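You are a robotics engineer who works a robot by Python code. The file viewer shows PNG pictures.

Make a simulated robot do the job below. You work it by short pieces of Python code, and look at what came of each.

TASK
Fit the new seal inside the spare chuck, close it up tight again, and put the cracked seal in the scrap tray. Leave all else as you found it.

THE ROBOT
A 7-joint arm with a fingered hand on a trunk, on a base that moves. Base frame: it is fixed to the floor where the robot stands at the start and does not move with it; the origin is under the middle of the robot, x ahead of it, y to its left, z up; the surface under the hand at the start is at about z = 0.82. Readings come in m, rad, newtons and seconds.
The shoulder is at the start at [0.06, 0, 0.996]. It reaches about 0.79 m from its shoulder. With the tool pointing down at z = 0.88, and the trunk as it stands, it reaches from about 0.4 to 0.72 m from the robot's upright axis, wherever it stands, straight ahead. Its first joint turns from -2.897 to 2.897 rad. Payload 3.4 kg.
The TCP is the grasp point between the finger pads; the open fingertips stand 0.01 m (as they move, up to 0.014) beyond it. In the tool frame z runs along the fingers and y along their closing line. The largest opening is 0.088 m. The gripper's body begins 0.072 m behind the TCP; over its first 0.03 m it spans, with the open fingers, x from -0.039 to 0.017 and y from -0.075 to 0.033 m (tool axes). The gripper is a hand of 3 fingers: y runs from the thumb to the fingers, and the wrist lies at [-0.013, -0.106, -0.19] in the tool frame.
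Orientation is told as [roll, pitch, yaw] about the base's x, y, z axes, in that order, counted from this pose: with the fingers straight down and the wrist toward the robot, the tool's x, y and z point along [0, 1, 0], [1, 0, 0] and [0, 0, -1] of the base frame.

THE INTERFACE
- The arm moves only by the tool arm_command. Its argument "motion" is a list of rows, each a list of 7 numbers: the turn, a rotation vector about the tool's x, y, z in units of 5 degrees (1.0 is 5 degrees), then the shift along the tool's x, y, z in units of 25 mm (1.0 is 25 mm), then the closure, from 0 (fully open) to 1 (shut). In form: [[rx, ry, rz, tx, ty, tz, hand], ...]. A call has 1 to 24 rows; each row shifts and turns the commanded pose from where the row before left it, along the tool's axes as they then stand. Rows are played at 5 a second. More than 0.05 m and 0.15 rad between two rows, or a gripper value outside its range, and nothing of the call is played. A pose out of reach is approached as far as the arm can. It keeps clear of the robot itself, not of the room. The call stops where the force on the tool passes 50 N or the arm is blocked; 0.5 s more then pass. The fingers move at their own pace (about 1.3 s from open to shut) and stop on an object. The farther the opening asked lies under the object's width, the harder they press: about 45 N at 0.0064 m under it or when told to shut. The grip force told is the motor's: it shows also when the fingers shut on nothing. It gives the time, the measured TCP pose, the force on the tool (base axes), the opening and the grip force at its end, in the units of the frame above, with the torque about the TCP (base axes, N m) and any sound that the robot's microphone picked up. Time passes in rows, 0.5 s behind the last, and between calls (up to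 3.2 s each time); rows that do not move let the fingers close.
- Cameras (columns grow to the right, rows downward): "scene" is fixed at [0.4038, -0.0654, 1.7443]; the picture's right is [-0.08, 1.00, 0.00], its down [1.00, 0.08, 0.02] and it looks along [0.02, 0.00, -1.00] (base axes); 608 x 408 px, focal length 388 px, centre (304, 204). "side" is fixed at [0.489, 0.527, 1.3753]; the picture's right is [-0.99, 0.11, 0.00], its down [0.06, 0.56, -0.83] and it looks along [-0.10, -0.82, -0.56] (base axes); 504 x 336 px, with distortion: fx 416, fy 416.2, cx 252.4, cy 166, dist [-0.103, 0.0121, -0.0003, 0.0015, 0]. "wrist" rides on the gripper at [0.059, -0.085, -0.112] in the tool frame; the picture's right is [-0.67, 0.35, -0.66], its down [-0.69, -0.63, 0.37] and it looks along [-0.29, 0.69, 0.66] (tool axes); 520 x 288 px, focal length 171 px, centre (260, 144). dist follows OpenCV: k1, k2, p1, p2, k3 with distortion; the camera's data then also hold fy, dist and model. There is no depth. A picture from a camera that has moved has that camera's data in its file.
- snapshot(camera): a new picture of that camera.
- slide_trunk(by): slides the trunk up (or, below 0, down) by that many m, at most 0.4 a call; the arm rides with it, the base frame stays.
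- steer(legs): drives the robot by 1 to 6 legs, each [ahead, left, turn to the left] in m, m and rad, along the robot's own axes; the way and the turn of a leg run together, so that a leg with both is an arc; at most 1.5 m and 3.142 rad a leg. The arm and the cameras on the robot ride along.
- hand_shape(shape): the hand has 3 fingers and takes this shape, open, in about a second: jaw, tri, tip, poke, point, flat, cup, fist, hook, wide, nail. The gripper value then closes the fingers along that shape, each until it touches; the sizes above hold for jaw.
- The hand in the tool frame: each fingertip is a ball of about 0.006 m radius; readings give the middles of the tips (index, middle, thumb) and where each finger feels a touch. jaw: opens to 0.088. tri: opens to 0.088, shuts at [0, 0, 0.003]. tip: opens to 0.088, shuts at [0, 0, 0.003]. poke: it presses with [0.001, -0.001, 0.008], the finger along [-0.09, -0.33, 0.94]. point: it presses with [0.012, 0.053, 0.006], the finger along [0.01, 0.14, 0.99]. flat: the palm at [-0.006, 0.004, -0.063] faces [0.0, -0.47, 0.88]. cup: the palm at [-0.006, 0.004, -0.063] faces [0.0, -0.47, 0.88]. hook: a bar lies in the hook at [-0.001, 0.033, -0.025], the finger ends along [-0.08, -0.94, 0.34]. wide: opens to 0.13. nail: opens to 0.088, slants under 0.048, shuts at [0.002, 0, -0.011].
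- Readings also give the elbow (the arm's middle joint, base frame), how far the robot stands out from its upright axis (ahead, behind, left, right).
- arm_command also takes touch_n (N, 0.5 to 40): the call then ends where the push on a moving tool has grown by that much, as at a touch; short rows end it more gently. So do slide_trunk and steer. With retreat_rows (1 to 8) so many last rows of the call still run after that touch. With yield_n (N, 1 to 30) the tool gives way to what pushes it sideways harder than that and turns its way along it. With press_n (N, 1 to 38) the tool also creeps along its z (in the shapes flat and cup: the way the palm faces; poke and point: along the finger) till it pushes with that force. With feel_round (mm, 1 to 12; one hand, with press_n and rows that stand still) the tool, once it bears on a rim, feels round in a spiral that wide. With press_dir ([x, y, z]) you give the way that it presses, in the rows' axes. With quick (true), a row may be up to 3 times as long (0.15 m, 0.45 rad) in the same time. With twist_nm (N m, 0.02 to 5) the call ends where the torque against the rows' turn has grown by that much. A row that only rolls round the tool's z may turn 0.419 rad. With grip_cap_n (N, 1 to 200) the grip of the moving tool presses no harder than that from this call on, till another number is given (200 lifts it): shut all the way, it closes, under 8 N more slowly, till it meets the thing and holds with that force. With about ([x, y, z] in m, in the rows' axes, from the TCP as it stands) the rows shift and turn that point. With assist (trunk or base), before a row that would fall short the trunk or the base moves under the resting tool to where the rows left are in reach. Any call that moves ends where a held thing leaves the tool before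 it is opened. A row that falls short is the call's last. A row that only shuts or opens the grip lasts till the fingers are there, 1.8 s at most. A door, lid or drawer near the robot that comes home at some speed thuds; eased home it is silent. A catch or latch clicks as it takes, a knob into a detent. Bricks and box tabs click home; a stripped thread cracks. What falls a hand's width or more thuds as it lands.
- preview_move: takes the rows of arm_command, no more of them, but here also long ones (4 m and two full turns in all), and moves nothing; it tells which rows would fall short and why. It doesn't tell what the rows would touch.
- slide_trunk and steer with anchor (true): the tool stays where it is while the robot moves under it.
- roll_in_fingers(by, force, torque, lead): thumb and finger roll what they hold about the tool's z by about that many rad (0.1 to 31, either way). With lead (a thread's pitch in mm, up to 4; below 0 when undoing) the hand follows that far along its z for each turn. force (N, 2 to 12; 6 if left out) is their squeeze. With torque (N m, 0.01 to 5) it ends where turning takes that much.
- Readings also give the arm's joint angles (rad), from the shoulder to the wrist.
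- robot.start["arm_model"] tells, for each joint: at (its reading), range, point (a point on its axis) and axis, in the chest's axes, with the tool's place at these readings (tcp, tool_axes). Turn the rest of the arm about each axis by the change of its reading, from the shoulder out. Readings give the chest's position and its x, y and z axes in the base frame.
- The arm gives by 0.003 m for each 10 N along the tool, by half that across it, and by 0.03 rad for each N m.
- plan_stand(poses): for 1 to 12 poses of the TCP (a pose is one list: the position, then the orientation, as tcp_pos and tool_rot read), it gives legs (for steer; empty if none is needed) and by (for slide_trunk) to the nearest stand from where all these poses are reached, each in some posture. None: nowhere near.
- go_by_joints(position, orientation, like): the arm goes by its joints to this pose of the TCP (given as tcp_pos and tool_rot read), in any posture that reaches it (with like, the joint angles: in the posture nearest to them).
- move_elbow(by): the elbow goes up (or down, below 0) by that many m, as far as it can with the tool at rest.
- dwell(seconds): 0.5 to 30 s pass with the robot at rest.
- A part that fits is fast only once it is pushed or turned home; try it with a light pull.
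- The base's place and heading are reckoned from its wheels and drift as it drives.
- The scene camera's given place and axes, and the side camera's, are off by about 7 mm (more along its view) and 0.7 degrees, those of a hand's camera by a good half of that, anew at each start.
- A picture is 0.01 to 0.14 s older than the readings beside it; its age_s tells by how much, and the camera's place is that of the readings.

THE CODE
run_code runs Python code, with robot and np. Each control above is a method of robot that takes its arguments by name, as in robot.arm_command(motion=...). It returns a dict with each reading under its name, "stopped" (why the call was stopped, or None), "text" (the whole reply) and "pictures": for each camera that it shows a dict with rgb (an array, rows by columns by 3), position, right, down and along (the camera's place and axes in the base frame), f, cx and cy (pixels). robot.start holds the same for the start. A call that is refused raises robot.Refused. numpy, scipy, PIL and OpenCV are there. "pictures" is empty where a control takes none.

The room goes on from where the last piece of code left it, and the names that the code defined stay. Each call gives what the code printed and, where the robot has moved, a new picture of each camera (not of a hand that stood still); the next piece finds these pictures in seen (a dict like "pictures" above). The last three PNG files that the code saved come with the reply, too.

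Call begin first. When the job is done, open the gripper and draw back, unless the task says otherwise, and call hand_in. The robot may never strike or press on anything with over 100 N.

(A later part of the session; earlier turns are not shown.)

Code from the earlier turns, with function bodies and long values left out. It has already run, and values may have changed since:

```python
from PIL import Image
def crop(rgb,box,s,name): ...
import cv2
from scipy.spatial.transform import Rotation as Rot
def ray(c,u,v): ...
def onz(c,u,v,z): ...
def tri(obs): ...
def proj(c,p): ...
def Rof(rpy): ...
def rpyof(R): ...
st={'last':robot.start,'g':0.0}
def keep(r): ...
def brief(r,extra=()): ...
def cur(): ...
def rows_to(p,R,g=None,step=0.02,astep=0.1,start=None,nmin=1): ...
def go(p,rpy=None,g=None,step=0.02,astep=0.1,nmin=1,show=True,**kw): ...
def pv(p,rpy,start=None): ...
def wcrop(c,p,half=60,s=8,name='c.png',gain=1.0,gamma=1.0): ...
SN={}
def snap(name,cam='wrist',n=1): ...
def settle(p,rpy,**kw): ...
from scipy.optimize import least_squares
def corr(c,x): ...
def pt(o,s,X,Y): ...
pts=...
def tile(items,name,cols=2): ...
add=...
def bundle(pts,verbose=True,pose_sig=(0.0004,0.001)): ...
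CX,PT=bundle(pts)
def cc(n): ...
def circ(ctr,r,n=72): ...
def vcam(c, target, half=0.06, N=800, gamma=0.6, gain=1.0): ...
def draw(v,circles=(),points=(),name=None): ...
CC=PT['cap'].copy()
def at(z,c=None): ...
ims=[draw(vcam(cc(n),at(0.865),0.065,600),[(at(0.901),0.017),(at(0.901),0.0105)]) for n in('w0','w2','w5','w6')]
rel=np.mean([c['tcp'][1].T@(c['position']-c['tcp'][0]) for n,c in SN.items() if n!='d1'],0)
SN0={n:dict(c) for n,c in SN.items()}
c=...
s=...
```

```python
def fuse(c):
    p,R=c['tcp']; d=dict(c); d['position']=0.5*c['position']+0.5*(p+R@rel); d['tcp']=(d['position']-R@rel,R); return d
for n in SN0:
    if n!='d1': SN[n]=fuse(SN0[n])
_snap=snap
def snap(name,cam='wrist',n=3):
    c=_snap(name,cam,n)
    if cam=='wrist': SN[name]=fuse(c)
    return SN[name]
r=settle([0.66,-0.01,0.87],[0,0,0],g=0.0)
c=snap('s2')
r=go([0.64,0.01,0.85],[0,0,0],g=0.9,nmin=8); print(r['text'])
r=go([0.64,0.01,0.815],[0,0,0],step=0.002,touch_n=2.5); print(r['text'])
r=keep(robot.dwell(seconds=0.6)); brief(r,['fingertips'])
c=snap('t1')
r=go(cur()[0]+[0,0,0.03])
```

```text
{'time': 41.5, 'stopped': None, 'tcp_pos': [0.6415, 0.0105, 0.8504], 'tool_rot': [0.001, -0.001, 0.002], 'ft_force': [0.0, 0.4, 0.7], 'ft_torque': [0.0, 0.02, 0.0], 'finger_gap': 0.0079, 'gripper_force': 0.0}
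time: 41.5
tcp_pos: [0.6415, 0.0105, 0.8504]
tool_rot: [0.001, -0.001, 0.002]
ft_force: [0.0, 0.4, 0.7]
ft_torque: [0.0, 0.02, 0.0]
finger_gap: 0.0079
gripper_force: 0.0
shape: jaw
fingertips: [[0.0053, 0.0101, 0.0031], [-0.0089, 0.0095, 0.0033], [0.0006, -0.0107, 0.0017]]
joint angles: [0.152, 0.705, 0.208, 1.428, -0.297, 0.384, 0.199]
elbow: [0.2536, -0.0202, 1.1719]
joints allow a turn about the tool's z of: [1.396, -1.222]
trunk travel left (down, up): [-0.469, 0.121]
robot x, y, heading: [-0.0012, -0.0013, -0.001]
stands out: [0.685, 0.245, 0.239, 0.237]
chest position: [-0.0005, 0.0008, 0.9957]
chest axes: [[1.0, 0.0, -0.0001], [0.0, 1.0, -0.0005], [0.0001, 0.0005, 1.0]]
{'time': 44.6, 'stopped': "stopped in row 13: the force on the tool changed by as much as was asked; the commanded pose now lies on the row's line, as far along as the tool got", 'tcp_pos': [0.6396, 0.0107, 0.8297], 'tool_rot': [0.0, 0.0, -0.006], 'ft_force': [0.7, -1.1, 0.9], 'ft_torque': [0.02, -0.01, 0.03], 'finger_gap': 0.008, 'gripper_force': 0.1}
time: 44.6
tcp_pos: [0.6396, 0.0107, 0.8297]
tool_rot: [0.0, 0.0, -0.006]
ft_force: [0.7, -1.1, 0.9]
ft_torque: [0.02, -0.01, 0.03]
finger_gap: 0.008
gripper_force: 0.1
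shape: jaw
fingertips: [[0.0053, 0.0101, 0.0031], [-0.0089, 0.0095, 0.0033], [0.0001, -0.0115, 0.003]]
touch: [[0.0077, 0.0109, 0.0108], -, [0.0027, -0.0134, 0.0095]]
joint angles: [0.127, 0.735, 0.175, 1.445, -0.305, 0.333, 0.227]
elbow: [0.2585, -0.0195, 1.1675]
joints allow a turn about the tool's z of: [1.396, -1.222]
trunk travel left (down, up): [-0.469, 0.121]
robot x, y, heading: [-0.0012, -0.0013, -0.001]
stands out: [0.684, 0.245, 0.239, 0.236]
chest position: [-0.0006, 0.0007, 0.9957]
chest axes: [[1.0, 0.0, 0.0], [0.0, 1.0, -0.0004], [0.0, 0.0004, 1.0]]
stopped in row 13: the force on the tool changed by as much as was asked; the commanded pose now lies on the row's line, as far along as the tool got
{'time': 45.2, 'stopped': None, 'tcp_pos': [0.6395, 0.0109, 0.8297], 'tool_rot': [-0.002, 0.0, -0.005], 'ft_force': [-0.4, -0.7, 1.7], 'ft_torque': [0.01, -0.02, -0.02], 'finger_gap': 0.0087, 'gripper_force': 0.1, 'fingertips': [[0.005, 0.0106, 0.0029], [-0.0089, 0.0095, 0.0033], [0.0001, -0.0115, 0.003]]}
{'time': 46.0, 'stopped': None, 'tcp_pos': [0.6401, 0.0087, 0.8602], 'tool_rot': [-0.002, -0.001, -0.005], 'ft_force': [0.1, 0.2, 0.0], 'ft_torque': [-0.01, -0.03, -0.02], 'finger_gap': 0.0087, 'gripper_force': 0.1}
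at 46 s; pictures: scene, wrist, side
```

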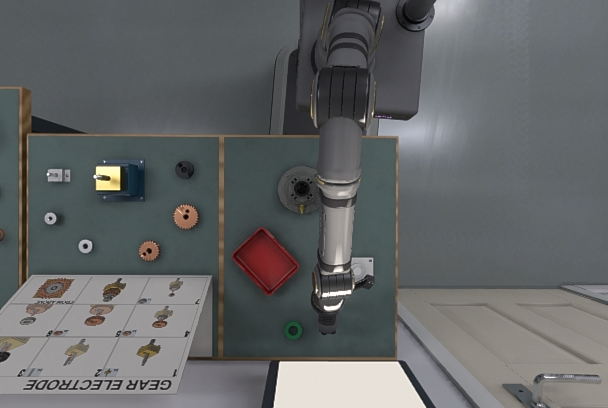

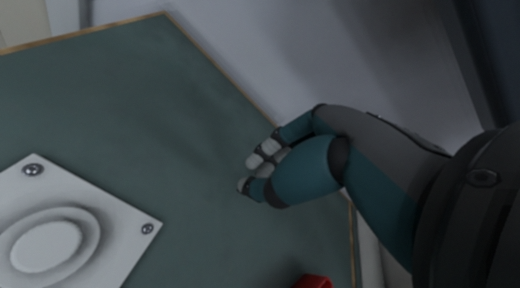

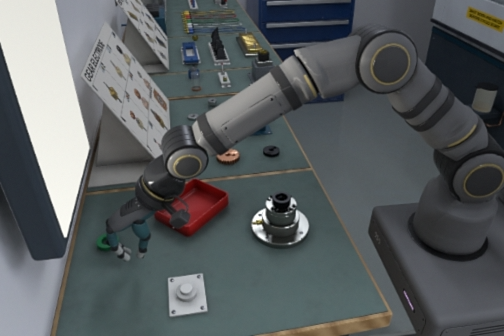

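```python
r=go([0.55,-0.02,0.95],[0,0,0],show=False)
r=settle([0.3714,-0.0692,0.925],[0,0,0.6],g=0.82); brief(r,['fingertips','joint angles'])
c=snap('w7')
r=go([0.3714,-0.0692,0.895],[0,0,0.6],step=0.0015,touch_n=2.5); print(r['text'])
r=keep(robot.dwell(seconds=0.6)); brief(r,['fingertips','touch'])
c=snap('t2')
r=go(cur()[0]+[0,0,0.02])
ims=[draw(vcam(cc(n),at(0.9),0.04,600),[(at(0.901),0.0165),(at(0.901),0.0105)]) for n in('w7','t2')]
Image.fromarray(np.hstack(ims)).save('a.png')
```

```text
{'time': 51.5, 'stopped': None, 'tcp_pos': [0.3716, -0.07, 0.9259], 'tool_rot': [0.001, 0.002, 0.602], 'ft_force': [0.0, 0.2, -0.2], 'ft_torque': [-0.01, 0.01, -0.01], 'finger_gap': 0.0152, 'gripper_force': 0.1, 'fingertips': [[0.0049, 0.0143, 0.0033], [-0.009, 0.014, 0.0029], [-0.0005, -0.0146, 0.0026]], 'joint angles': [0.84, -0.162, 0.278, 2.311, 0.85, 0.897, -1.682]}
{'time': 54.7, 'stopped': "stopped in row 14: the force on the tool changed by as much as was asked; the commanded pose now lies on the row's line, as far along as the tool got", 'tcp_pos': [0.3716, -0.069, 0.909], 'tool_rot': [0.001, 0.002, 0.602], 'ft_force': [-0.5, -0.3, 1.5], 'ft_torque': [-0.01, 0.02, 0.01], 'finger_gap': 0.0151, 'gripper_force': 0.0}
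time: 54.7
tcp_pos: [0.3716, -0.069, 0.909]
tool_rot: [0.001, 0.002, 0.602]
ft_force: [-0.5, -0.3, 1.5]
ft_torque: [-0.01, 0.02, 0.01]
finger_gap: 0.0151
gripper_force: 0.0
shape: jaw
fingertips: [[0.0063, 0.0136, 0.0029], [-0.009, 0.014, 0.0029], [-0.0005, -0.0146, 0.0026]]
touch: [[0.0089, 0.0143, 0.0099], -, [0.0016, -0.0186, 0.01]]
joint angles: [0.829, -0.122, 0.274, 2.337, 0.878, 0.848, -1.733]
elbow: [0.0686, 0.0058, 1.2625]
joints allow a turn about the tool's z of: [4.538, -2.967]
trunk travel left (down, up): [-0.469, 0.121]
robot x, y, heading: [-0.0012, -0.0013, -0.001]
stands out: [0.42, 0.245, 0.239, 0.236]
chest position: [-0.0012, 0.0006, 0.9957]
chest axes: [[1.0, 0.0, 0.0006], [0.0, 1.0, -0.0003], [-0.0006, 0.0003, 1.0]]
stopped in row 14: the force on the tool changed by as much as was asked; the commanded pose now lies on the row's line, as far along as the tool got
{'time': 55.3, 'stopped': None, 'tcp_pos': [0.3714, -0.069, 0.909], 'tool_rot': [0.0, 0.001, 0.605], 'ft_force': [0.0, 0.0, 1.6], 'ft_torque': [-0.02, -0.02, 0.0], 'finger_gap': 0.0151, 'gripper_force': 0.0, 'fingertips': [[0.0058, 0.0137, 0.0032], [-0.009, 0.014, 0.0029], [-0.0005, -0.0146, 0.0026]], 'touch': [None, None, [0.0011, -0.0183, 0.0103]]}
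{'time': 56.2, 'stopped': None, 'tcp_pos': [0.3722, -0.0705, 0.9278], 'tool_rot': [-0.001, 0.002, 0.603], 'ft_force': [0.6, 0.1, 0.6], 'ft_torque': [-0.02, 0.03, -0.01], 'finger_gap': 0.0149, 'gripper_force': 0.0}
at 56 s; pictures: scene, wrist, side, a.png
```

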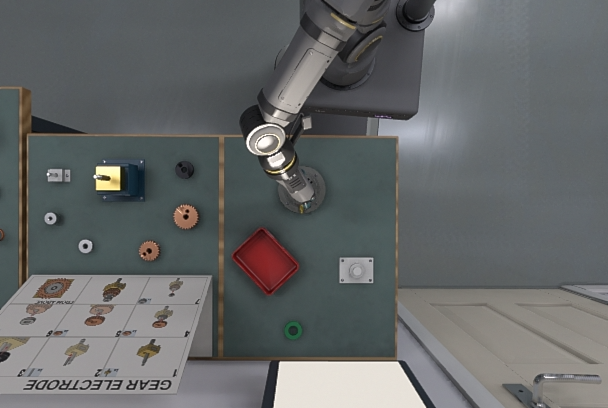

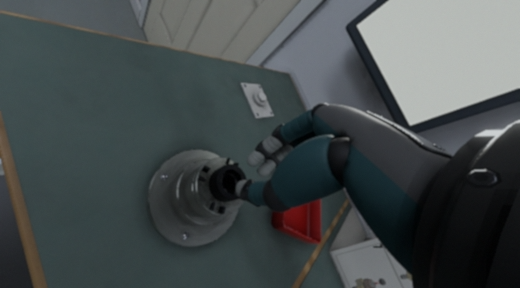

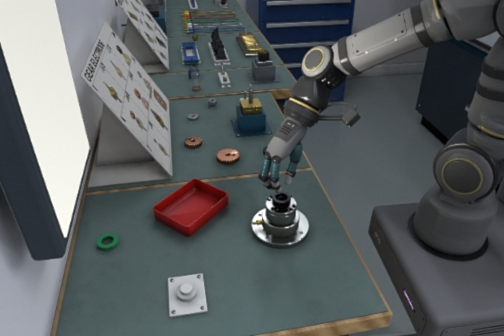

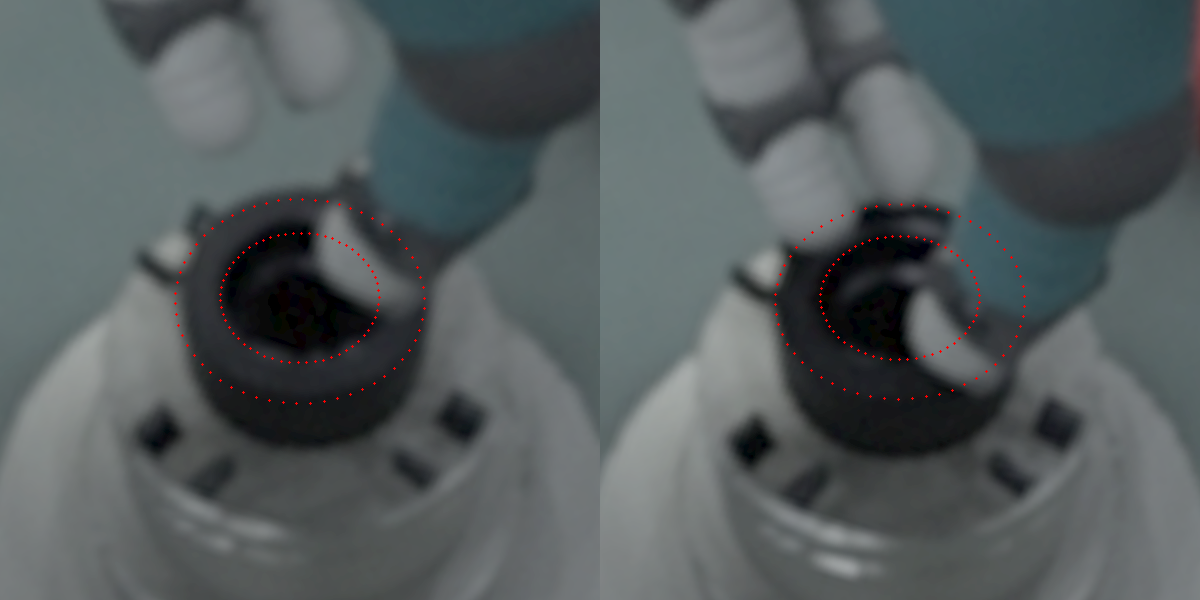

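```python
CX,PT=bundle(pts,False,pose_sig=(0.0006,0.001))
dz=PT['cap'][2]-0.899; CX[2]+=dz
for k in PT: PT[k][2]-=dz
print(CX,PT)
CC=PT['cap'].copy()
G=(0,255,0);B=(0,128,255)
circs=[(at(0.899),0.016),(at(0.884),0.016,G),(at(0.884),0.030,G),(at(0.852),0.030,B),(at(0.852),0.036,B),(at(0.826),0.055),(at(0.826),0.036)]
ims=[draw(vcam(cc(n),at(0.865),0.06,700),circs) for n in('w0','w3','w4','w6')]
Image.fromarray(np.vstack([np.hstack(ims[:2]),np.hstack(ims[2:])])).save('a.png')
```

```text
cam [-0.0056  0.0059  0.0004  0.012  -0.0025 -0.0066] [0.0005 0.0007 0.004  0.0027 0.0017 0.0023] cost 15.843652521740434
[-0.0056  0.0059  0.0026  0.012  -0.0025 -0.0066] {'A': array([0.5719, 0.1094, 0.825 ]), 'B': array([0.5767, 0.0434, 0.8253]), 'C': array([0.531 , 0.04  , 0.8249]), 'D': array([0.526 , 0.1059, 0.8249]), 'peg': array([0.551 , 0.0748, 0.8387]), 'cap': array([ 0.3713, -0.0692,  0.899 ]), 'seal': array([ 0.7026, -0.0625,  0.8287])}
at 56 s; pictures: a.png
```

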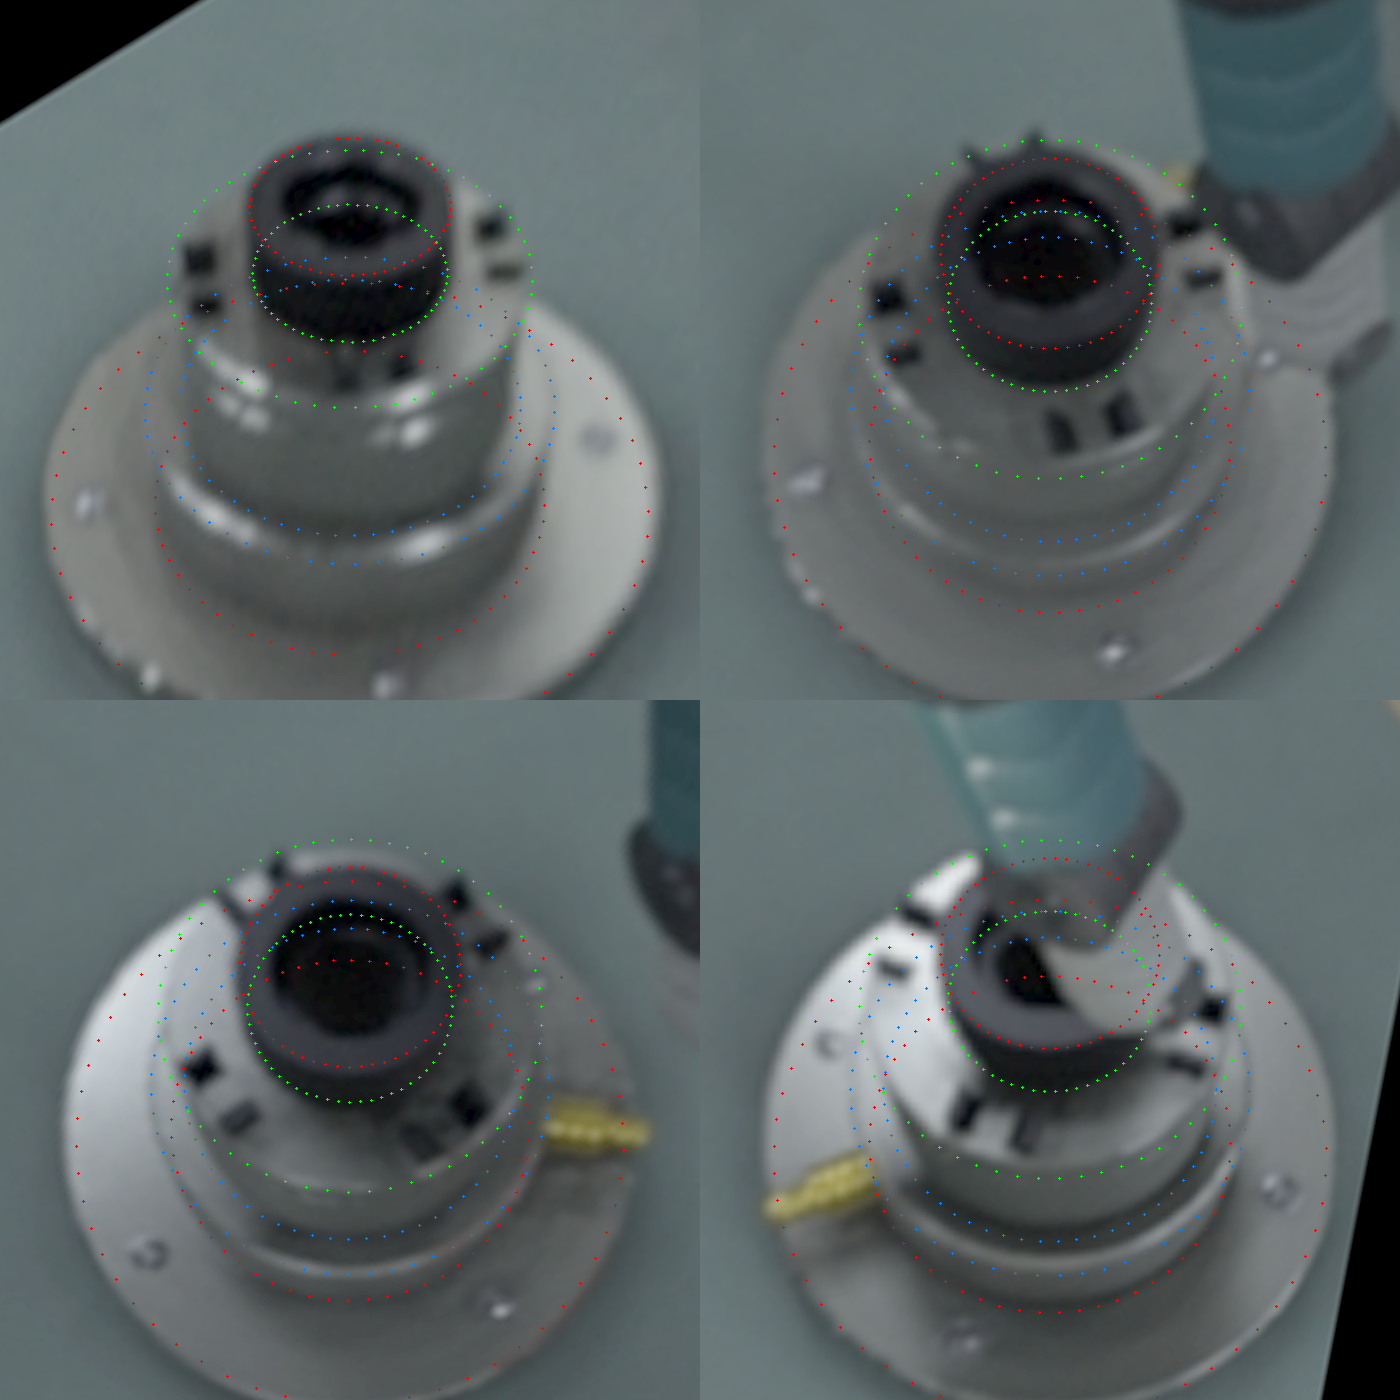

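```python
st['cmd']=cur(); st['n']=1
def mv(p=None,rpy=None,g=None,step=0.02,astep=0.1,nmin=1,show=True,free=True,hold=0,**kw):
    p0,Ra=st['cmd']
    p=p0 if p is None else np.array(p,float)
    R=Ra if rpy is None else (rpy if np.shape(rpy)==(3,3) else Rof(rpy))
    rows=rows_to(p,R,g,step,astep,start=(p0,Ra),nmin=nmin)
    if g is not None: st['g']=g
    rows+= [[0,0,0,0,0,0,float(st['g'])]]*hold
    for i in range(0,len(rows),24):
        r=keep(robot.arm_command(motion=rows[i:i+24],**kw))
        if r['stopped']: break
    pm,Rm=cur()
    if r['stopped'] or any(k in kw for k in('press_n','yield_n')): st['cmd']=(pm,Rm); st['n']=1
    else:
        e=pm-p; er=Rot.from_matrix(Rm@R.T).as_rotvec()
        if free:
            st['n']=min(st['n']+1,5); k=1/st['n']
            if np.linalg.norm(e)>0.005: k=1; st['n']=1
            st['cmd']=(p+k*e,Rot.from_rotvec(k*er).as_matrix()@R)
        else: st['cmd']=(p,R)
    if show: brief(r,['touch'] if 'touch' in r else [])
    if 'sound' in r['text'] or 'heard' in r['text']: print([l for l in r['text'].split('\n') if 'sound' in l or 'heard' in l])
    return r
def cyaw(): return rpyof(st['cmd'][1])[2]
r=mv(at(0.925),[0,0,0.0],g=0.45)
r=mv(at(0.925),[0,0,-0.4],g=0.45)
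r=mv(at(0.912),[0,0,-0.4],step=0.005)
r=mv(at(0.898),[0,0,-0.4],step=0.003,touch_n=4,hold=1); print(r['text'])
c=snap('g1')
draw(vcam(cc('g1'),at(0.895),0.045,900),[(at(0.899),0.016),(at(0.884),0.016,G)],name='a.png')
```

```text
{'time': 58.0, 'stopped': None, 'tcp_pos': [0.3706, -0.0688, 0.9251], 'tool_rot': [0.0, -0.001, -0.004], 'ft_force': [0.1, 0.0, -0.6], 'ft_torque': [-0.01, 0.01, -0.01], 'finger_gap': 0.0468, 'gripper_force': 0.1}
{'time': 59.4, 'stopped': None, 'tcp_pos': [0.3706, -0.0691, 0.925], 'tool_rot': [0.001, 0.004, -0.402], 'ft_force': [0.1, -0.4, 0.0], 'ft_torque': [0.0, -0.03, 0.01], 'finger_gap': 0.0468, 'gripper_force': 0.0}
{'time': 60.3, 'stopped': None, 'tcp_pos': [0.3707, -0.0692, 0.9137], 'tool_rot': [0.001, 0.002, -0.402], 'ft_force': [-0.2, 0.4, 0.5], 'ft_torque': [0.0, 0.0, 0.02], 'finger_gap': 0.0468, 'gripper_force': 0.1}
{'time': 61.9, 'stopped': None, 'tcp_pos': [0.3734, -0.0686, 0.8987], 'tool_rot': [0.001, 0.004, -0.402], 'ft_force': [-0.7, -0.3, -0.1], 'ft_torque': [0.01, -0.01, 0.02], 'finger_gap': 0.0468, 'gripper_force': 0.0}
time: 61.9
tcp_pos: [0.3734, -0.0686, 0.8987]
tool_rot: [0.001, 0.004, -0.402]
ft_force: [-0.7, -0.3, -0.1]
ft_torque: [0.01, -0.01, 0.02]
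finger_gap: 0.0468
gripper_force: 0.0
shape: jaw
fingertips: [[0.0049, 0.0299, 0.003], [-0.0091, 0.03, 0.0025], [0.0002, -0.03, 0.0031]]
joint angles: [1.1, -0.496, 0.813, 2.56, 0.764, 0.368, -0.475]
elbow: [0.035, 0.1026, 1.2355]
joints allow a turn about the tool's z of: [3.491, -4.014]
trunk travel left (down, up): [-0.469, 0.121]
robot x, y, heading: [-0.0012, -0.0013, -0.001]
stands out: [0.424, 0.245, 0.239, 0.237]
chest position: [-0.0013, 0.0009, 0.9957]
chest axes: [[1.0, 0.0, 0.0007], [0.0, 1.0, -0.0006], [-0.0007, 0.0006, 1.0]]
at 62 s; pictures: scene, wrist, side, a.png
```

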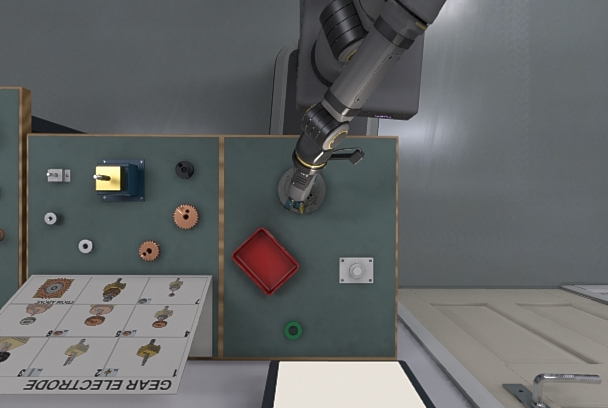

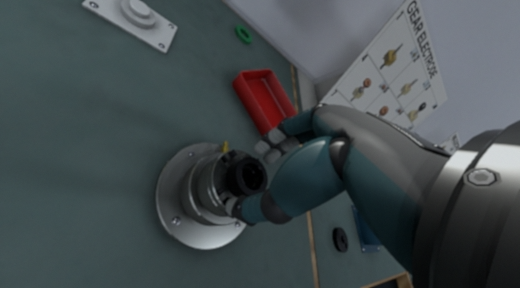

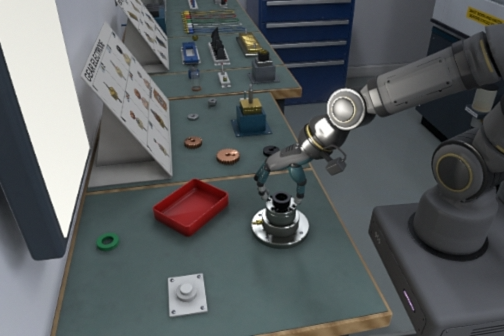

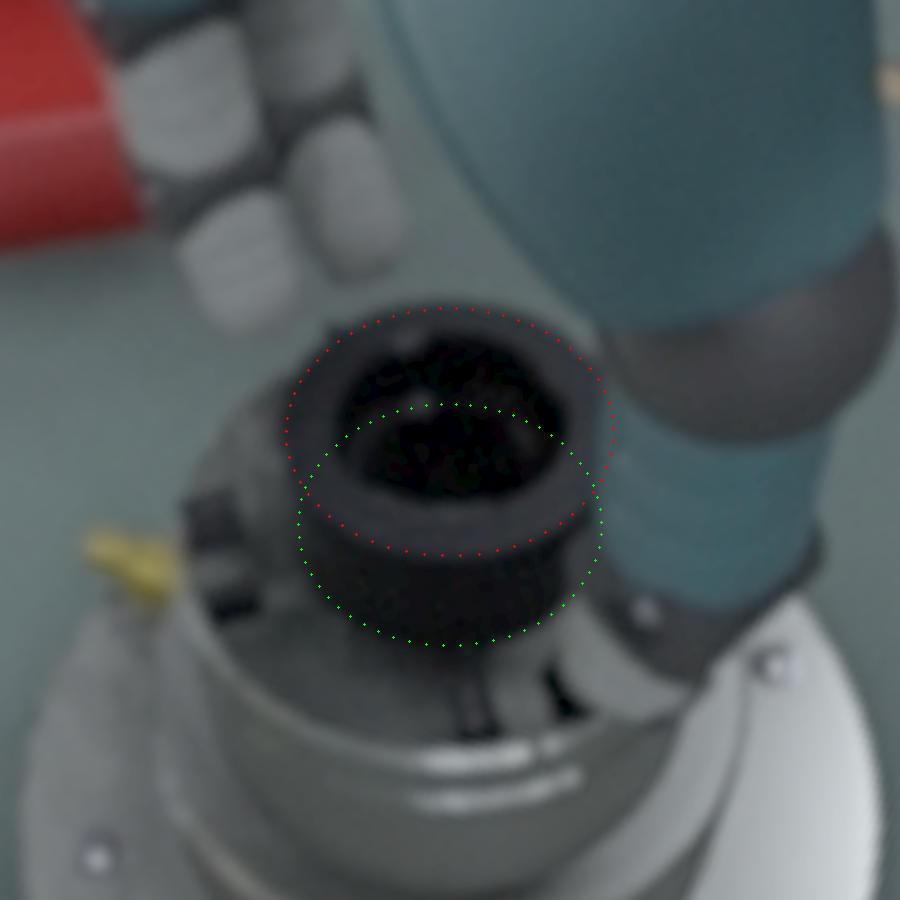

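```python
r=mv(at(0.905),[0,0,-0.4],step=0.004,show=False)
r=mv(at(0.905),[0,0,0.3],hold=1)
r=mv(at(0.898),[0,0,0.3],step=0.003,touch_n=4,hold=1)
print(r['joint angles'])
print(robot.preview_move(motion=rows_to(at(0.898),Rof([0,0,3.0]),astep=0.15,start=st['cmd']))['text'])
r=mv(g=1.0,grip_cap_n=15,hold=3,free=False); print(r['text'])
c=snap('g2')
draw(vcam(cc('g2'),at(0.895),0.045,900),[(at(0.899),0.016),(at(0.884),0.016,G)],name='a.png')
```

```text
{'time': 64.7, 'stopped': None, 'tcp_pos': [0.3711, -0.0688, 0.9058], 'tool_rot': [0.0, -0.001, 0.303], 'ft_force': [-0.8, -0.7, 0.7], 'ft_torque': [0.02, 0.02, -0.01], 'finger_gap': 0.0468, 'gripper_force': 0.0}
{'time': 65.8, 'stopped': None, 'tcp_pos': [0.3699, -0.0696, 0.8995], 'tool_rot': [0.0, -0.001, 0.303], 'ft_force': [0.1, -0.1, -0.8], 'ft_torque': [-0.01, 0.03, 0.01], 'finger_gap': 0.0468, 'gripper_force': 0.0}
[0.728, -0.215, 0.225, 2.464, 0.949, 0.623, -1.518]
every row is in reach
fingertips at the last pose, as now bent (base frame): [[0.34, -0.069, 0.895], [0.342, -0.056, 0.895], [0.4, -0.073, 0.895]]
{'time': 67.8, 'stopped': None, 'tcp_pos': [0.3706, -0.0678, 0.8994], 'tool_rot': [0.0, -0.001, 0.305], 'ft_force': [-0.1, 0.8, -0.1], 'ft_torque': [0.0, 0.01, 0.1], 'finger_gap': 0.0271, 'gripper_force': 15.0, 'touch': [[0.0036, 0.0172, 0.0023], [-0.0089, 0.0165, 0.0028], [0.0003, -0.0173, 0.002]]}
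time: 67.8
tcp_pos: [0.3706, -0.0678, 0.8994]
tool_rot: [0.0, -0.001, 0.305]
ft_force: [-0.1, 0.8, -0.1]
mean force: [0.12, 0.24, 0.12]
ft_torque: [0.0, 0.01, 0.1]
finger_gap: 0.0271
gripper_force: 15.0
shape: jaw
fingertips: [[0.0048, 0.0196, 0.003], [-0.0104, 0.0212, 0.0031], [-0.0006, -0.0205, 0.0014]]
touch: [[0.0036, 0.0172, 0.0023], [-0.0089, 0.0165, 0.0028], [0.0003, -0.0173, 0.002]]
joint angles: [0.726, -0.215, 0.227, 2.464, 0.949, 0.623, -1.518]
elbow: [0.0488, 0.0173, 1.2546]
joints allow a turn about the tool's z of: [0.349, -3.316]
trunk travel left (down, up): [-0.469, 0.121]
robot x, y, heading: [-0.0012, -0.0013, -0.001]
stands out: [0.424, 0.245, 0.239, 0.237]
chest position: [-0.0012, 0.0008, 0.9957]
chest axes: [[1.0, 0.0, 0.0006], [0.0, 1.0, -0.0005], [-0.0006, 0.0005, 1.0]]
at 68 s; pictures: scene, wrist, side, a.png
```

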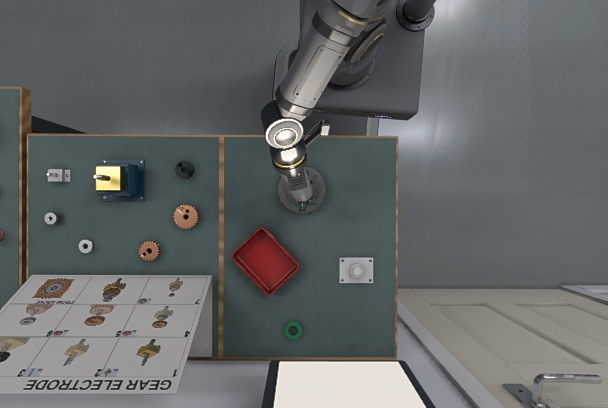

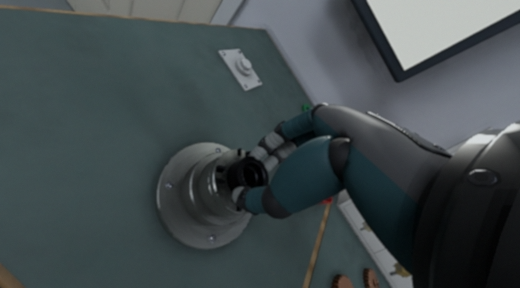

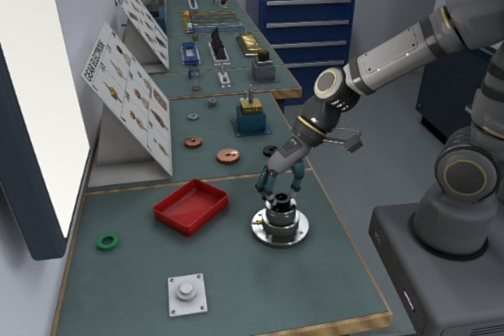

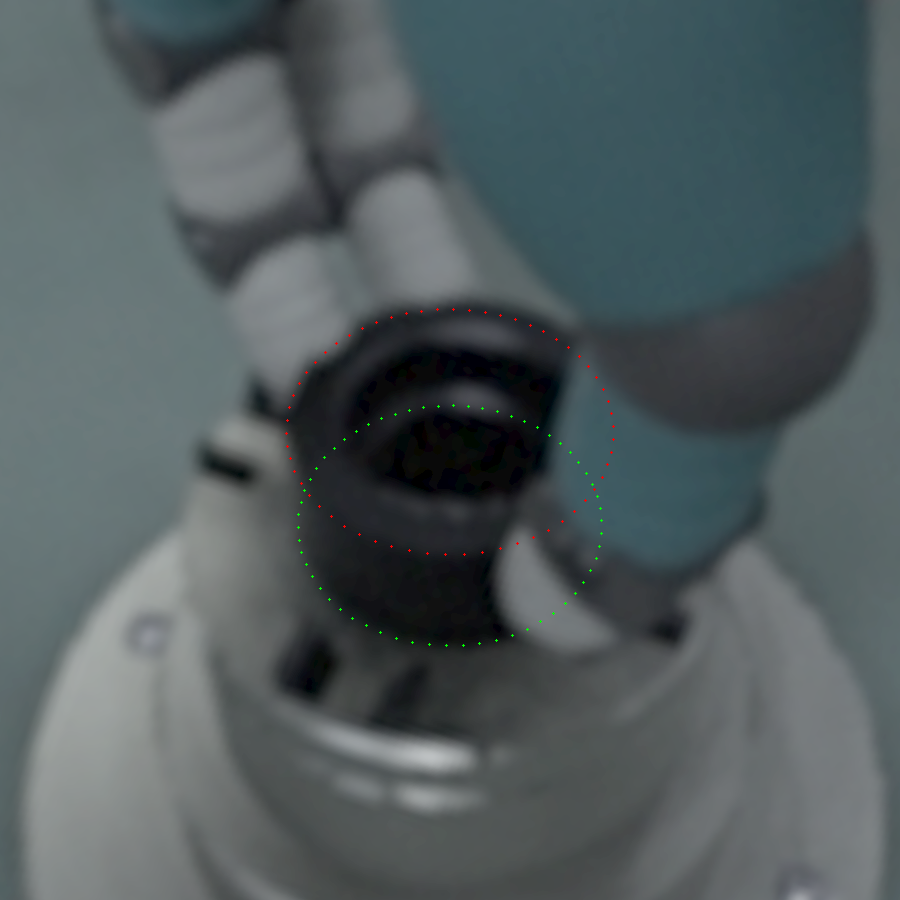

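```python
r=mv(g=0.55,hold=2,show=False,free=False)
p=st['cmd'][0].copy(); print(p)
r=mv(p+[0,0,-0.0022],step=0.001,touch_n=3,free=False)
r=mv(g=1.0,grip_cap_n=35,hold=3,free=False)
for k in range(3):
    r=mv(rpy=[0,0,cyaw()+0.15],astep=0.04,twist_nm=1.5,free=False); print(r['fingertips'])
```

```text
[ 0.371  -0.0693  0.8983]
{'time': 70.5, 'stopped': None, 'tcp_pos': [0.3702, -0.0693, 0.897], 'tool_rot': [0.002, -0.003, 0.303], 'ft_force': [-0.8, -0.3, 3.5], 'ft_torque': [0.03, -0.06, 0.0], 'finger_gap': 0.0388, 'gripper_force': 0.0, 'touch': [[0.0086, 0.0259, 0.0097], None, None]}
{'time': 72.0, 'stopped': None, 'tcp_pos': [0.3699, -0.0695, 0.8968], 'tool_rot': [0.0, -0.001, 0.303], 'ft_force': [-1.1, -1.4, 2.8], 'ft_torque': [0.0, 0.0, -0.03], 'finger_gap': 0.0218, 'gripper_force': 35.3, 'touch': [[0.0056, 0.0165, 0.0028], [-0.0085, 0.0161, 0.0031], [-0.0002, -0.0169, 0.0019]]}
{'time': 73.2, 'stopped': None, 'tcp_pos': [0.3698, -0.0698, 0.8968], 'tool_rot': [-0.003, -0.003, 0.441], 'ft_force': [1.0, -1.0, 4.1], 'ft_torque': [0.01, -0.02, -0.07], 'finger_gap': 0.0216, 'gripper_force': 35.7, 'touch': [[0.0058, 0.0158, 0.0032], [-0.0081, 0.0161, 0.0023], [0.0003, -0.0164, 0.0016]]}
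[[0.0072, 0.019, 0.0031], [-0.01, 0.0197, 0.0032], [0.0009, -0.0206, 0.0018]]
{'time': 74.3, 'stopped': None, 'tcp_pos': [0.37, -0.0707, 0.8975], 'tool_rot': [-0.002, 0.0, 0.592], 'ft_force': [-1.7, -1.8, 3.4], 'ft_torque': [-0.02, -0.02, -0.06], 'finger_gap': 0.0214, 'gripper_force': 34.8, 'touch': [[0.0058, 0.017, 0.003], [-0.0075, 0.0154, 0.0027], [-0.0007, -0.0178, 0.0019]]}
[[0.0072, 0.019, 0.0031], [-0.01, 0.0197, 0.0032], [0.0009, -0.0206, 0.0018]]
{'time': 75.3, 'stopped': None, 'tcp_pos': [0.3703, -0.0709, 0.8976], 'tool_rot': [-0.005, -0.005, 0.74], 'ft_force': [-1.0, -1.3, 4.0], 'ft_torque': [0.0, 0.01, -0.1], 'finger_gap': 0.0211, 'gripper_force': 35.2, 'touch': [[0.0063, 0.0175, 0.0038], [-0.0089, 0.0158, 0.0029], [0.001, -0.0171, 0.0018]]}
[[0.0058, 0.0197, 0.0023], [-0.0095, 0.0177, 0.0034], [0.0013, -0.0202, 0.0019]]
at 75 s; pictures: scene, wrist, side
```

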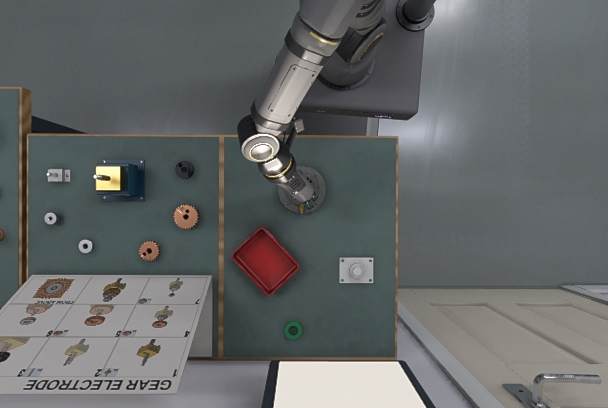

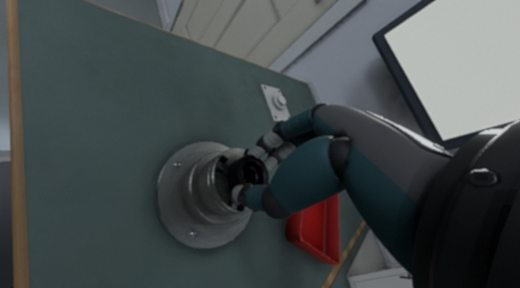

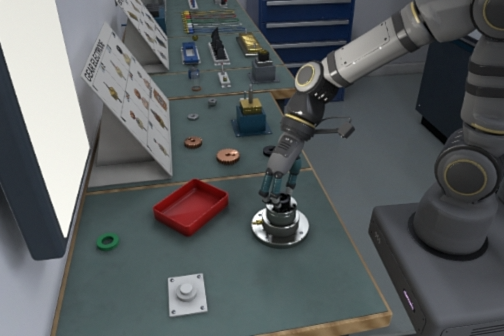

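```python
def turn(dyaw,pitch=0.002,seg=0.45,astep=0.08,tw=1.0,fz=0.0,show=True):
    n=int(np.ceil(abs(dyaw)/seg))
    for k in range(n):
        d=dyaw/n
        f=np.array(st['last'].get('mean force') or st['last']['ft_force'])
        dp=np.array([0,0,pitch*d/2/np.pi])+np.clip((f-[0,0,fz])*[0.0001,0.0001,0.00018],-0.001,0.001)
        R=Rot.from_rotvec([0,0,d]).as_matrix()@st['cmd'][1]
        r=mv(st['cmd'][0]+dp,R,astep=astep,twist_nm=tw,free=False,show=False,hold=2)
        if show: print('yaw %.2f'%r['tool_rot'][2],'cmd',st['cmd'][0],r['tcp_pos'],'F',r.get('mean force'),'T',r['ft_torque'],'gap',r['finger_gap'],r['stopped'])
        if r['stopped']: break
    return r
r=mv(st['cmd'][0]+[0,0,0.001],hold=3,free=False)
r=turn(2.2)
print(r['text'])
c=snap('u1')
draw(vcam(cc('u1'),at(0.89),0.05,900),[(at(0.899),0.016),(at(0.884),0.016,G)],name='a.png')
```

```text
{'time': 76.5, 'stopped': None, 'tcp_pos': [0.3709, -0.0676, 0.8982], 'tool_rot': [0.001, 0.004, 0.752], 'ft_force': [-0.2, 1.3, 0.4], 'ft_torque': [-0.03, 0.0, 0.05], 'finger_gap': 0.0211, 'gripper_force': 35.2, 'touch': [[0.0026, 0.0165, 0.0024], [-0.0086, 0.0164, 0.0034], [0.0003, -0.0174, 0.0023]]}
yaw 1.19 cmd [ 0.3712 -0.0693  0.8974] [0.3712, -0.0679, 0.8982] F [-1.97, -0.83, 0.31] T [-0.04, 0.01, -0.03] gap 0.021 None
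yaw 1.62 cmd [ 0.371  -0.0694  0.8976] [0.3692, -0.0692, 0.8965] F [-5.16, -1.91, 0.7] T [0.0, 0.03, -0.05] gap 0.0215 None
yaw 2.06 cmd [ 0.3704 -0.0696  0.8978] [0.3698, -0.0703, 0.8981] F [-4.68, -2.86, 1.05] T [0.0, -0.01, -0.06] gap 0.0215 None
yaw 2.51 cmd [ 0.37   -0.0699  0.8982] [0.3697, -0.0714, 0.8981] F [-1.95, -4.3, 0.48] T [-0.04, 0.0, -0.03] gap 0.0215 None
yaw 2.95 cmd [ 0.3698 -0.0703  0.8984] [0.3703, -0.0705, 0.8968] F [1.57, -4.81, 1.22] T [0.01, 0.0, -0.06] gap 0.0215 None
time: 85.2
tcp_pos: [0.3703, -0.0705, 0.8968]
tool_rot: [0.0, 0.003, 2.949]
ft_force: [1.7, -5.8, 1.1]
mean force: [1.57, -4.81, 1.22]
ft_torque: [0.01, 0.0, -0.06]
finger_gap: 0.0215
gripper_force: 35.0
shape: jaw
fingertips: [[0.0032, 0.0183, 0.0025], [-0.0106, 0.0178, 0.0034], [-0.0021, -0.0208, 0.0029]]
touch: [[0.0034, 0.0155, 0.0028], [-0.0093, 0.0152, 0.0037], [-0.0016, -0.0174, 0.0017]]
joint angles: [0.548, 0.466, 0.447, 1.681, -0.129, 1.682, -2.998]
elbow: [0.1899, -0.0605, 1.2169]
joints allow a turn about the tool's z of: [2.967, -0.698]
trunk travel left (down, up): [-0.469, 0.121]
robot x, y, heading: [-0.0012, -0.0013, -0.001]
stands out: [0.528, 0.245, 0.238, 0.237]
chest position: [0.0011, -0.0002, 0.9968]
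chest axes: [[1.0, -0.0001, 0.0], [0.0001, 1.0, 0.0003], [0.0, -0.0003, 1.0]]
at 85 s; pictures: scene, wrist, side, a.png
```

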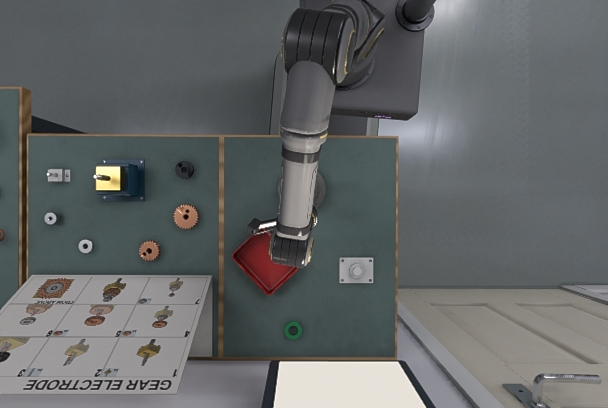

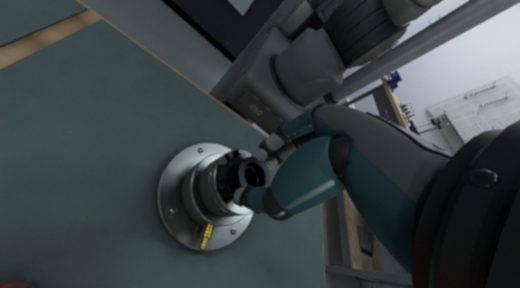

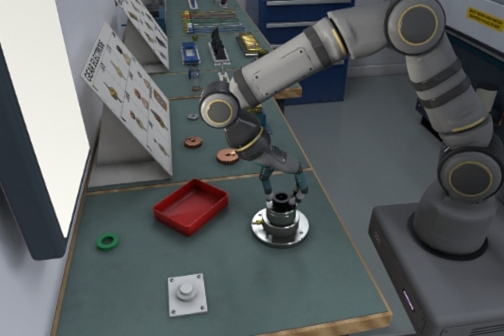

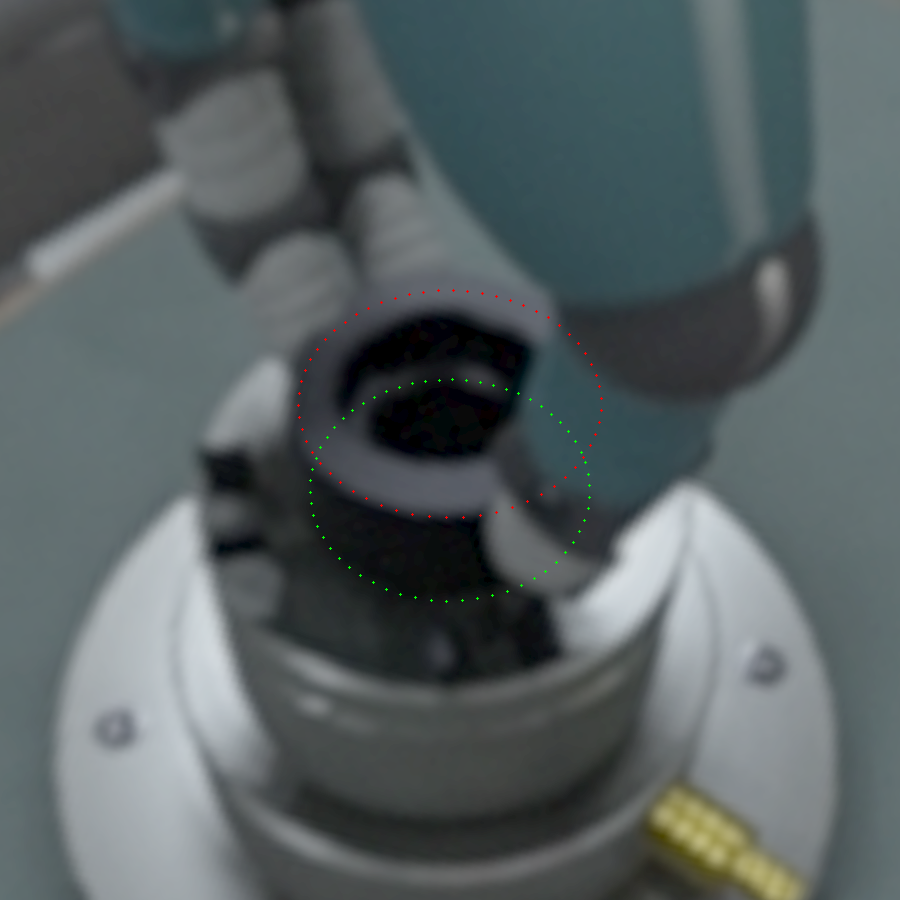

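```python
AX=np.array([0.3709,-0.0700])
def tp(z,yaw,ax=None,dx=0.001):
    ax=AX if ax is None else ax
    return np.array([ax[0],ax[1],z])+dx*Rof([0,0,yaw])[:,0]
def pull(d=0.002):
    p=st['cmd'][0].copy()
    f0=st['last'].get('mean force')
    r=mv(p+[0,0,d],step=0.001,hold=3,free=False,show=False); f=r.get('mean force'); print('pull',f0,'->',f,r['tcp_pos'],r['finger_gap'])
    return f[2],p
def sweep(y1,z0,z1,astep=0.12,**kw):
    # turn about the chuck's axis from the present yaw to y1, z going from z0 to z1
    y0=st['yaw']; n=int(np.ceil(abs(y1-y0)/astep)); rows=[]; s=st['cmd']
    for i in range(1,n+1):
        y=y0+(y1-y0)*i/n; t=(tp(z0+(z1-z0)*i/n,y),Rof([0,0,y]))
        rows+=rows_to(t[0],t[1],start=s,astep=0.149,step=0.04); s=t
    rows+=[[0,0,0,0,0,0,float(st['g'])]]*2
    for i in range(0,len(rows),24):
        r=keep(robot.arm_command(motion=rows[i:i+24],**kw))
        if r['stopped']: break
    if r['stopped']: st['cmd']=cur(); st['n']=1; st['yaw']=r['tool_rot'][2]
    else: st['cmd']=s; st['yaw']=y1
    print('yaw %.2f'%r['tool_rot'][2],r['tcp_pos'],'F',r.get('mean force'),'T',r['ft_torque'],'gap',r['finger_gap'],r['stopped'],[l for l in r['text'].split('\n') if 'sound' in l or 'heard' in l])
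    return r
st['yaw']=cyaw(); TOT=2.65
fz,p=pull()
if fz<-2.5:
    r=mv(p,step=0.001,free=False,show=False)
    r=mv(g=0.5,hold=1,free=False,show=False)
    z=p[2]
    r=sweep(0.3,z+0.002,z+0.001)
    r=mv(tp(z,0.3),hold=1,free=False)
    r=mv(g=1.0,grip_cap_n=25,hold=3,free=False)
    r=sweep(1.6,z,z+0.0006,astep=0.1,twist_nm=1.0)
    r=sweep(2.9,z+0.0006,z+0.0012,astep=0.1,twist_nm=1.0); TOT+=2.6
    fz,p=pull()
```

```text
pull [1.57, -4.81, 1.22] -> [0.43, -3.69, -3.81] [0.3703, -0.0704, 0.8972] 0.0215
yaw 0.30 [0.3698, -0.0694, 0.9001] F [0.36, -0.14, 0.24] T [0.0, 0.02, 0.03] gap 0.0439 None []
{'time': 95.4, 'stopped': None, 'tcp_pos': [0.3708, -0.069, 0.8981], 'tool_rot': [-0.004, -0.004, 0.302], 'ft_force': [0.2, -0.4, -0.1], 'ft_torque': [0.04, -0.03, -0.03], 'finger_gap': 0.0439, 'gripper_force': 0.0}
{'time': 97.1, 'stopped': None, 'tcp_pos': [0.371, -0.0687, 0.898], 'tool_rot': [-0.004, -0.004, 0.302], 'ft_force': [0.8, 0.8, 0.6], 'ft_torque': [0.01, -0.04, 0.01], 'finger_gap': 0.0279, 'gripper_force': 17.8, 'touch': [[0.0049, 0.0174, 0.0033], [-0.0083, 0.0164, 0.0021], [0.0, -0.0172, 0.0017]]}
yaw 1.59 [0.3691, -0.0694, 0.8981] F [1.42, -0.75, 1.16] T [-0.05, 0.01, -0.04] gap 0.0256 None []
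yaw 2.90 [0.3693, -0.0716, 0.8994] F [0.59, -1.82, 1.17] T [0.01, 0.01, 0.02] gap 0.0244 None []
pull [0.59, -1.82, 1.17] -> [0.55, -4.04, -3.51] [0.3693, -0.0715, 0.8999] 0.0238
at 105 s; pictures: scene, wrist, side
```

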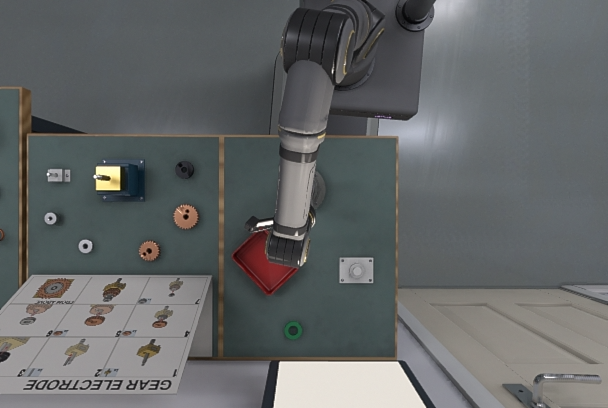

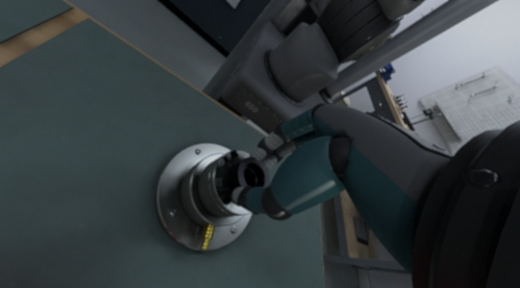

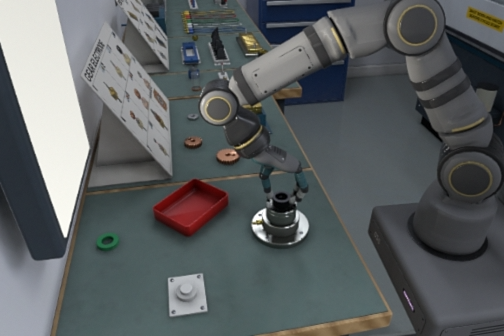

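```python
def stroke(z):
    global TOT
    r=mv(g=0.5,hold=1,free=False,show=False)
    r=sweep(0.3,z+0.002,z+0.001)
    r=mv(tp(z,0.3),hold=1,free=False,show=False)
    r=mv(g=1.0,grip_cap_n=25,hold=4,free=False)
    r=sweep(1.6,z,z+0.0007,astep=0.1,twist_nm=1.0)
    if r['stopped']: return None
    r=sweep(2.9,z+0.0007,z+0.0014,astep=0.1,twist_nm=1.0); TOT+=2.6
    if r['stopped']: return None
    return pull()
for k in range(2):
    mv(p,step=0.001,free=False,show=False)
    res=stroke(0.8987+0.0005*k)
    if res is None: break
    fz,p=res; print('TOT',TOT)
    if fz>-2.2: break
c=snap('u2')
draw(vcam(cc('u2'),at(0.89),0.05,900),[(at(0.899),0.016),(at(0.884),0.016,G)],name='a.png')
```

```text
yaw 0.30 [0.3697, -0.0701, 0.8996] F [0.14, -0.68, -0.17] T [-0.01, -0.03, -0.01] gap 0.0442 None []
{'time': 114.9, 'stopped': None, 'tcp_pos': [0.37, -0.0695, 0.8986], 'tool_rot': [0.001, -0.002, 0.297], 'ft_force': [0.6, -0.2, 0.0], 'ft_torque': [0.02, -0.03, -0.03], 'finger_gap': 0.0233, 'gripper_force': 25.2, 'touch': [[0.0059, 0.0166, 0.0023], [-0.0089, 0.0167, 0.0036], [0.0, -0.0168, 0.0017]]}
yaw 1.60 [0.3712, -0.071, 0.8984] F [1.34, -1.14, 0.41] T [0.03, -0.01, -0.07] gap 0.0232 None []
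yaw 2.90 [0.3712, -0.0702, 0.8995] F [2.78, 4.01, -1.02] T [0.04, 0.02, -0.06] gap 0.0229 None []
pull [2.78, 4.01, -1.02] -> [1.22, 4.99, -7.14] [0.3705, -0.0705, 0.8992] 0.0228
TOT 7.85
yaw 0.30 [0.3691, -0.0688, 0.9034] F [-0.22, 0.09, -0.15] T [-0.01, -0.04, 0.0] gap 0.0438 None []
{'time': 133.0, 'stopped': None, 'tcp_pos': [0.3687, -0.0683, 0.9006], 'tool_rot': [0.0, 0.001, 0.306], 'ft_force': [2.1, 1.7, -0.3], 'ft_torque': [0.03, -0.01, 0.02], 'finger_gap': 0.0234, 'gripper_force': 25.3, 'touch': [[0.0031, 0.0167, 0.0034], [-0.0084, 0.0168, 0.0042], [-0.0002, -0.0168, 0.0017]]}
yaw 1.60 [0.3693, -0.0703, 0.9024] F [-0.47, 2.02, -1.04] T [0.04, 0.02, -0.01] gap 0.0232 None []
yaw 2.90 [0.37, -0.0722, 0.9023] F [0.07, 1.53, -3.99] T [0.01, -0.02, -0.04] gap 0.0223 None []
pull [0.07, 1.53, -3.99] -> [-0.62, 0.4, -7.06] [0.3701, -0.0726, 0.9026] 0.0218
TOT 10.45
at 141 s; pictures: scene, wrist, side, a.png
```

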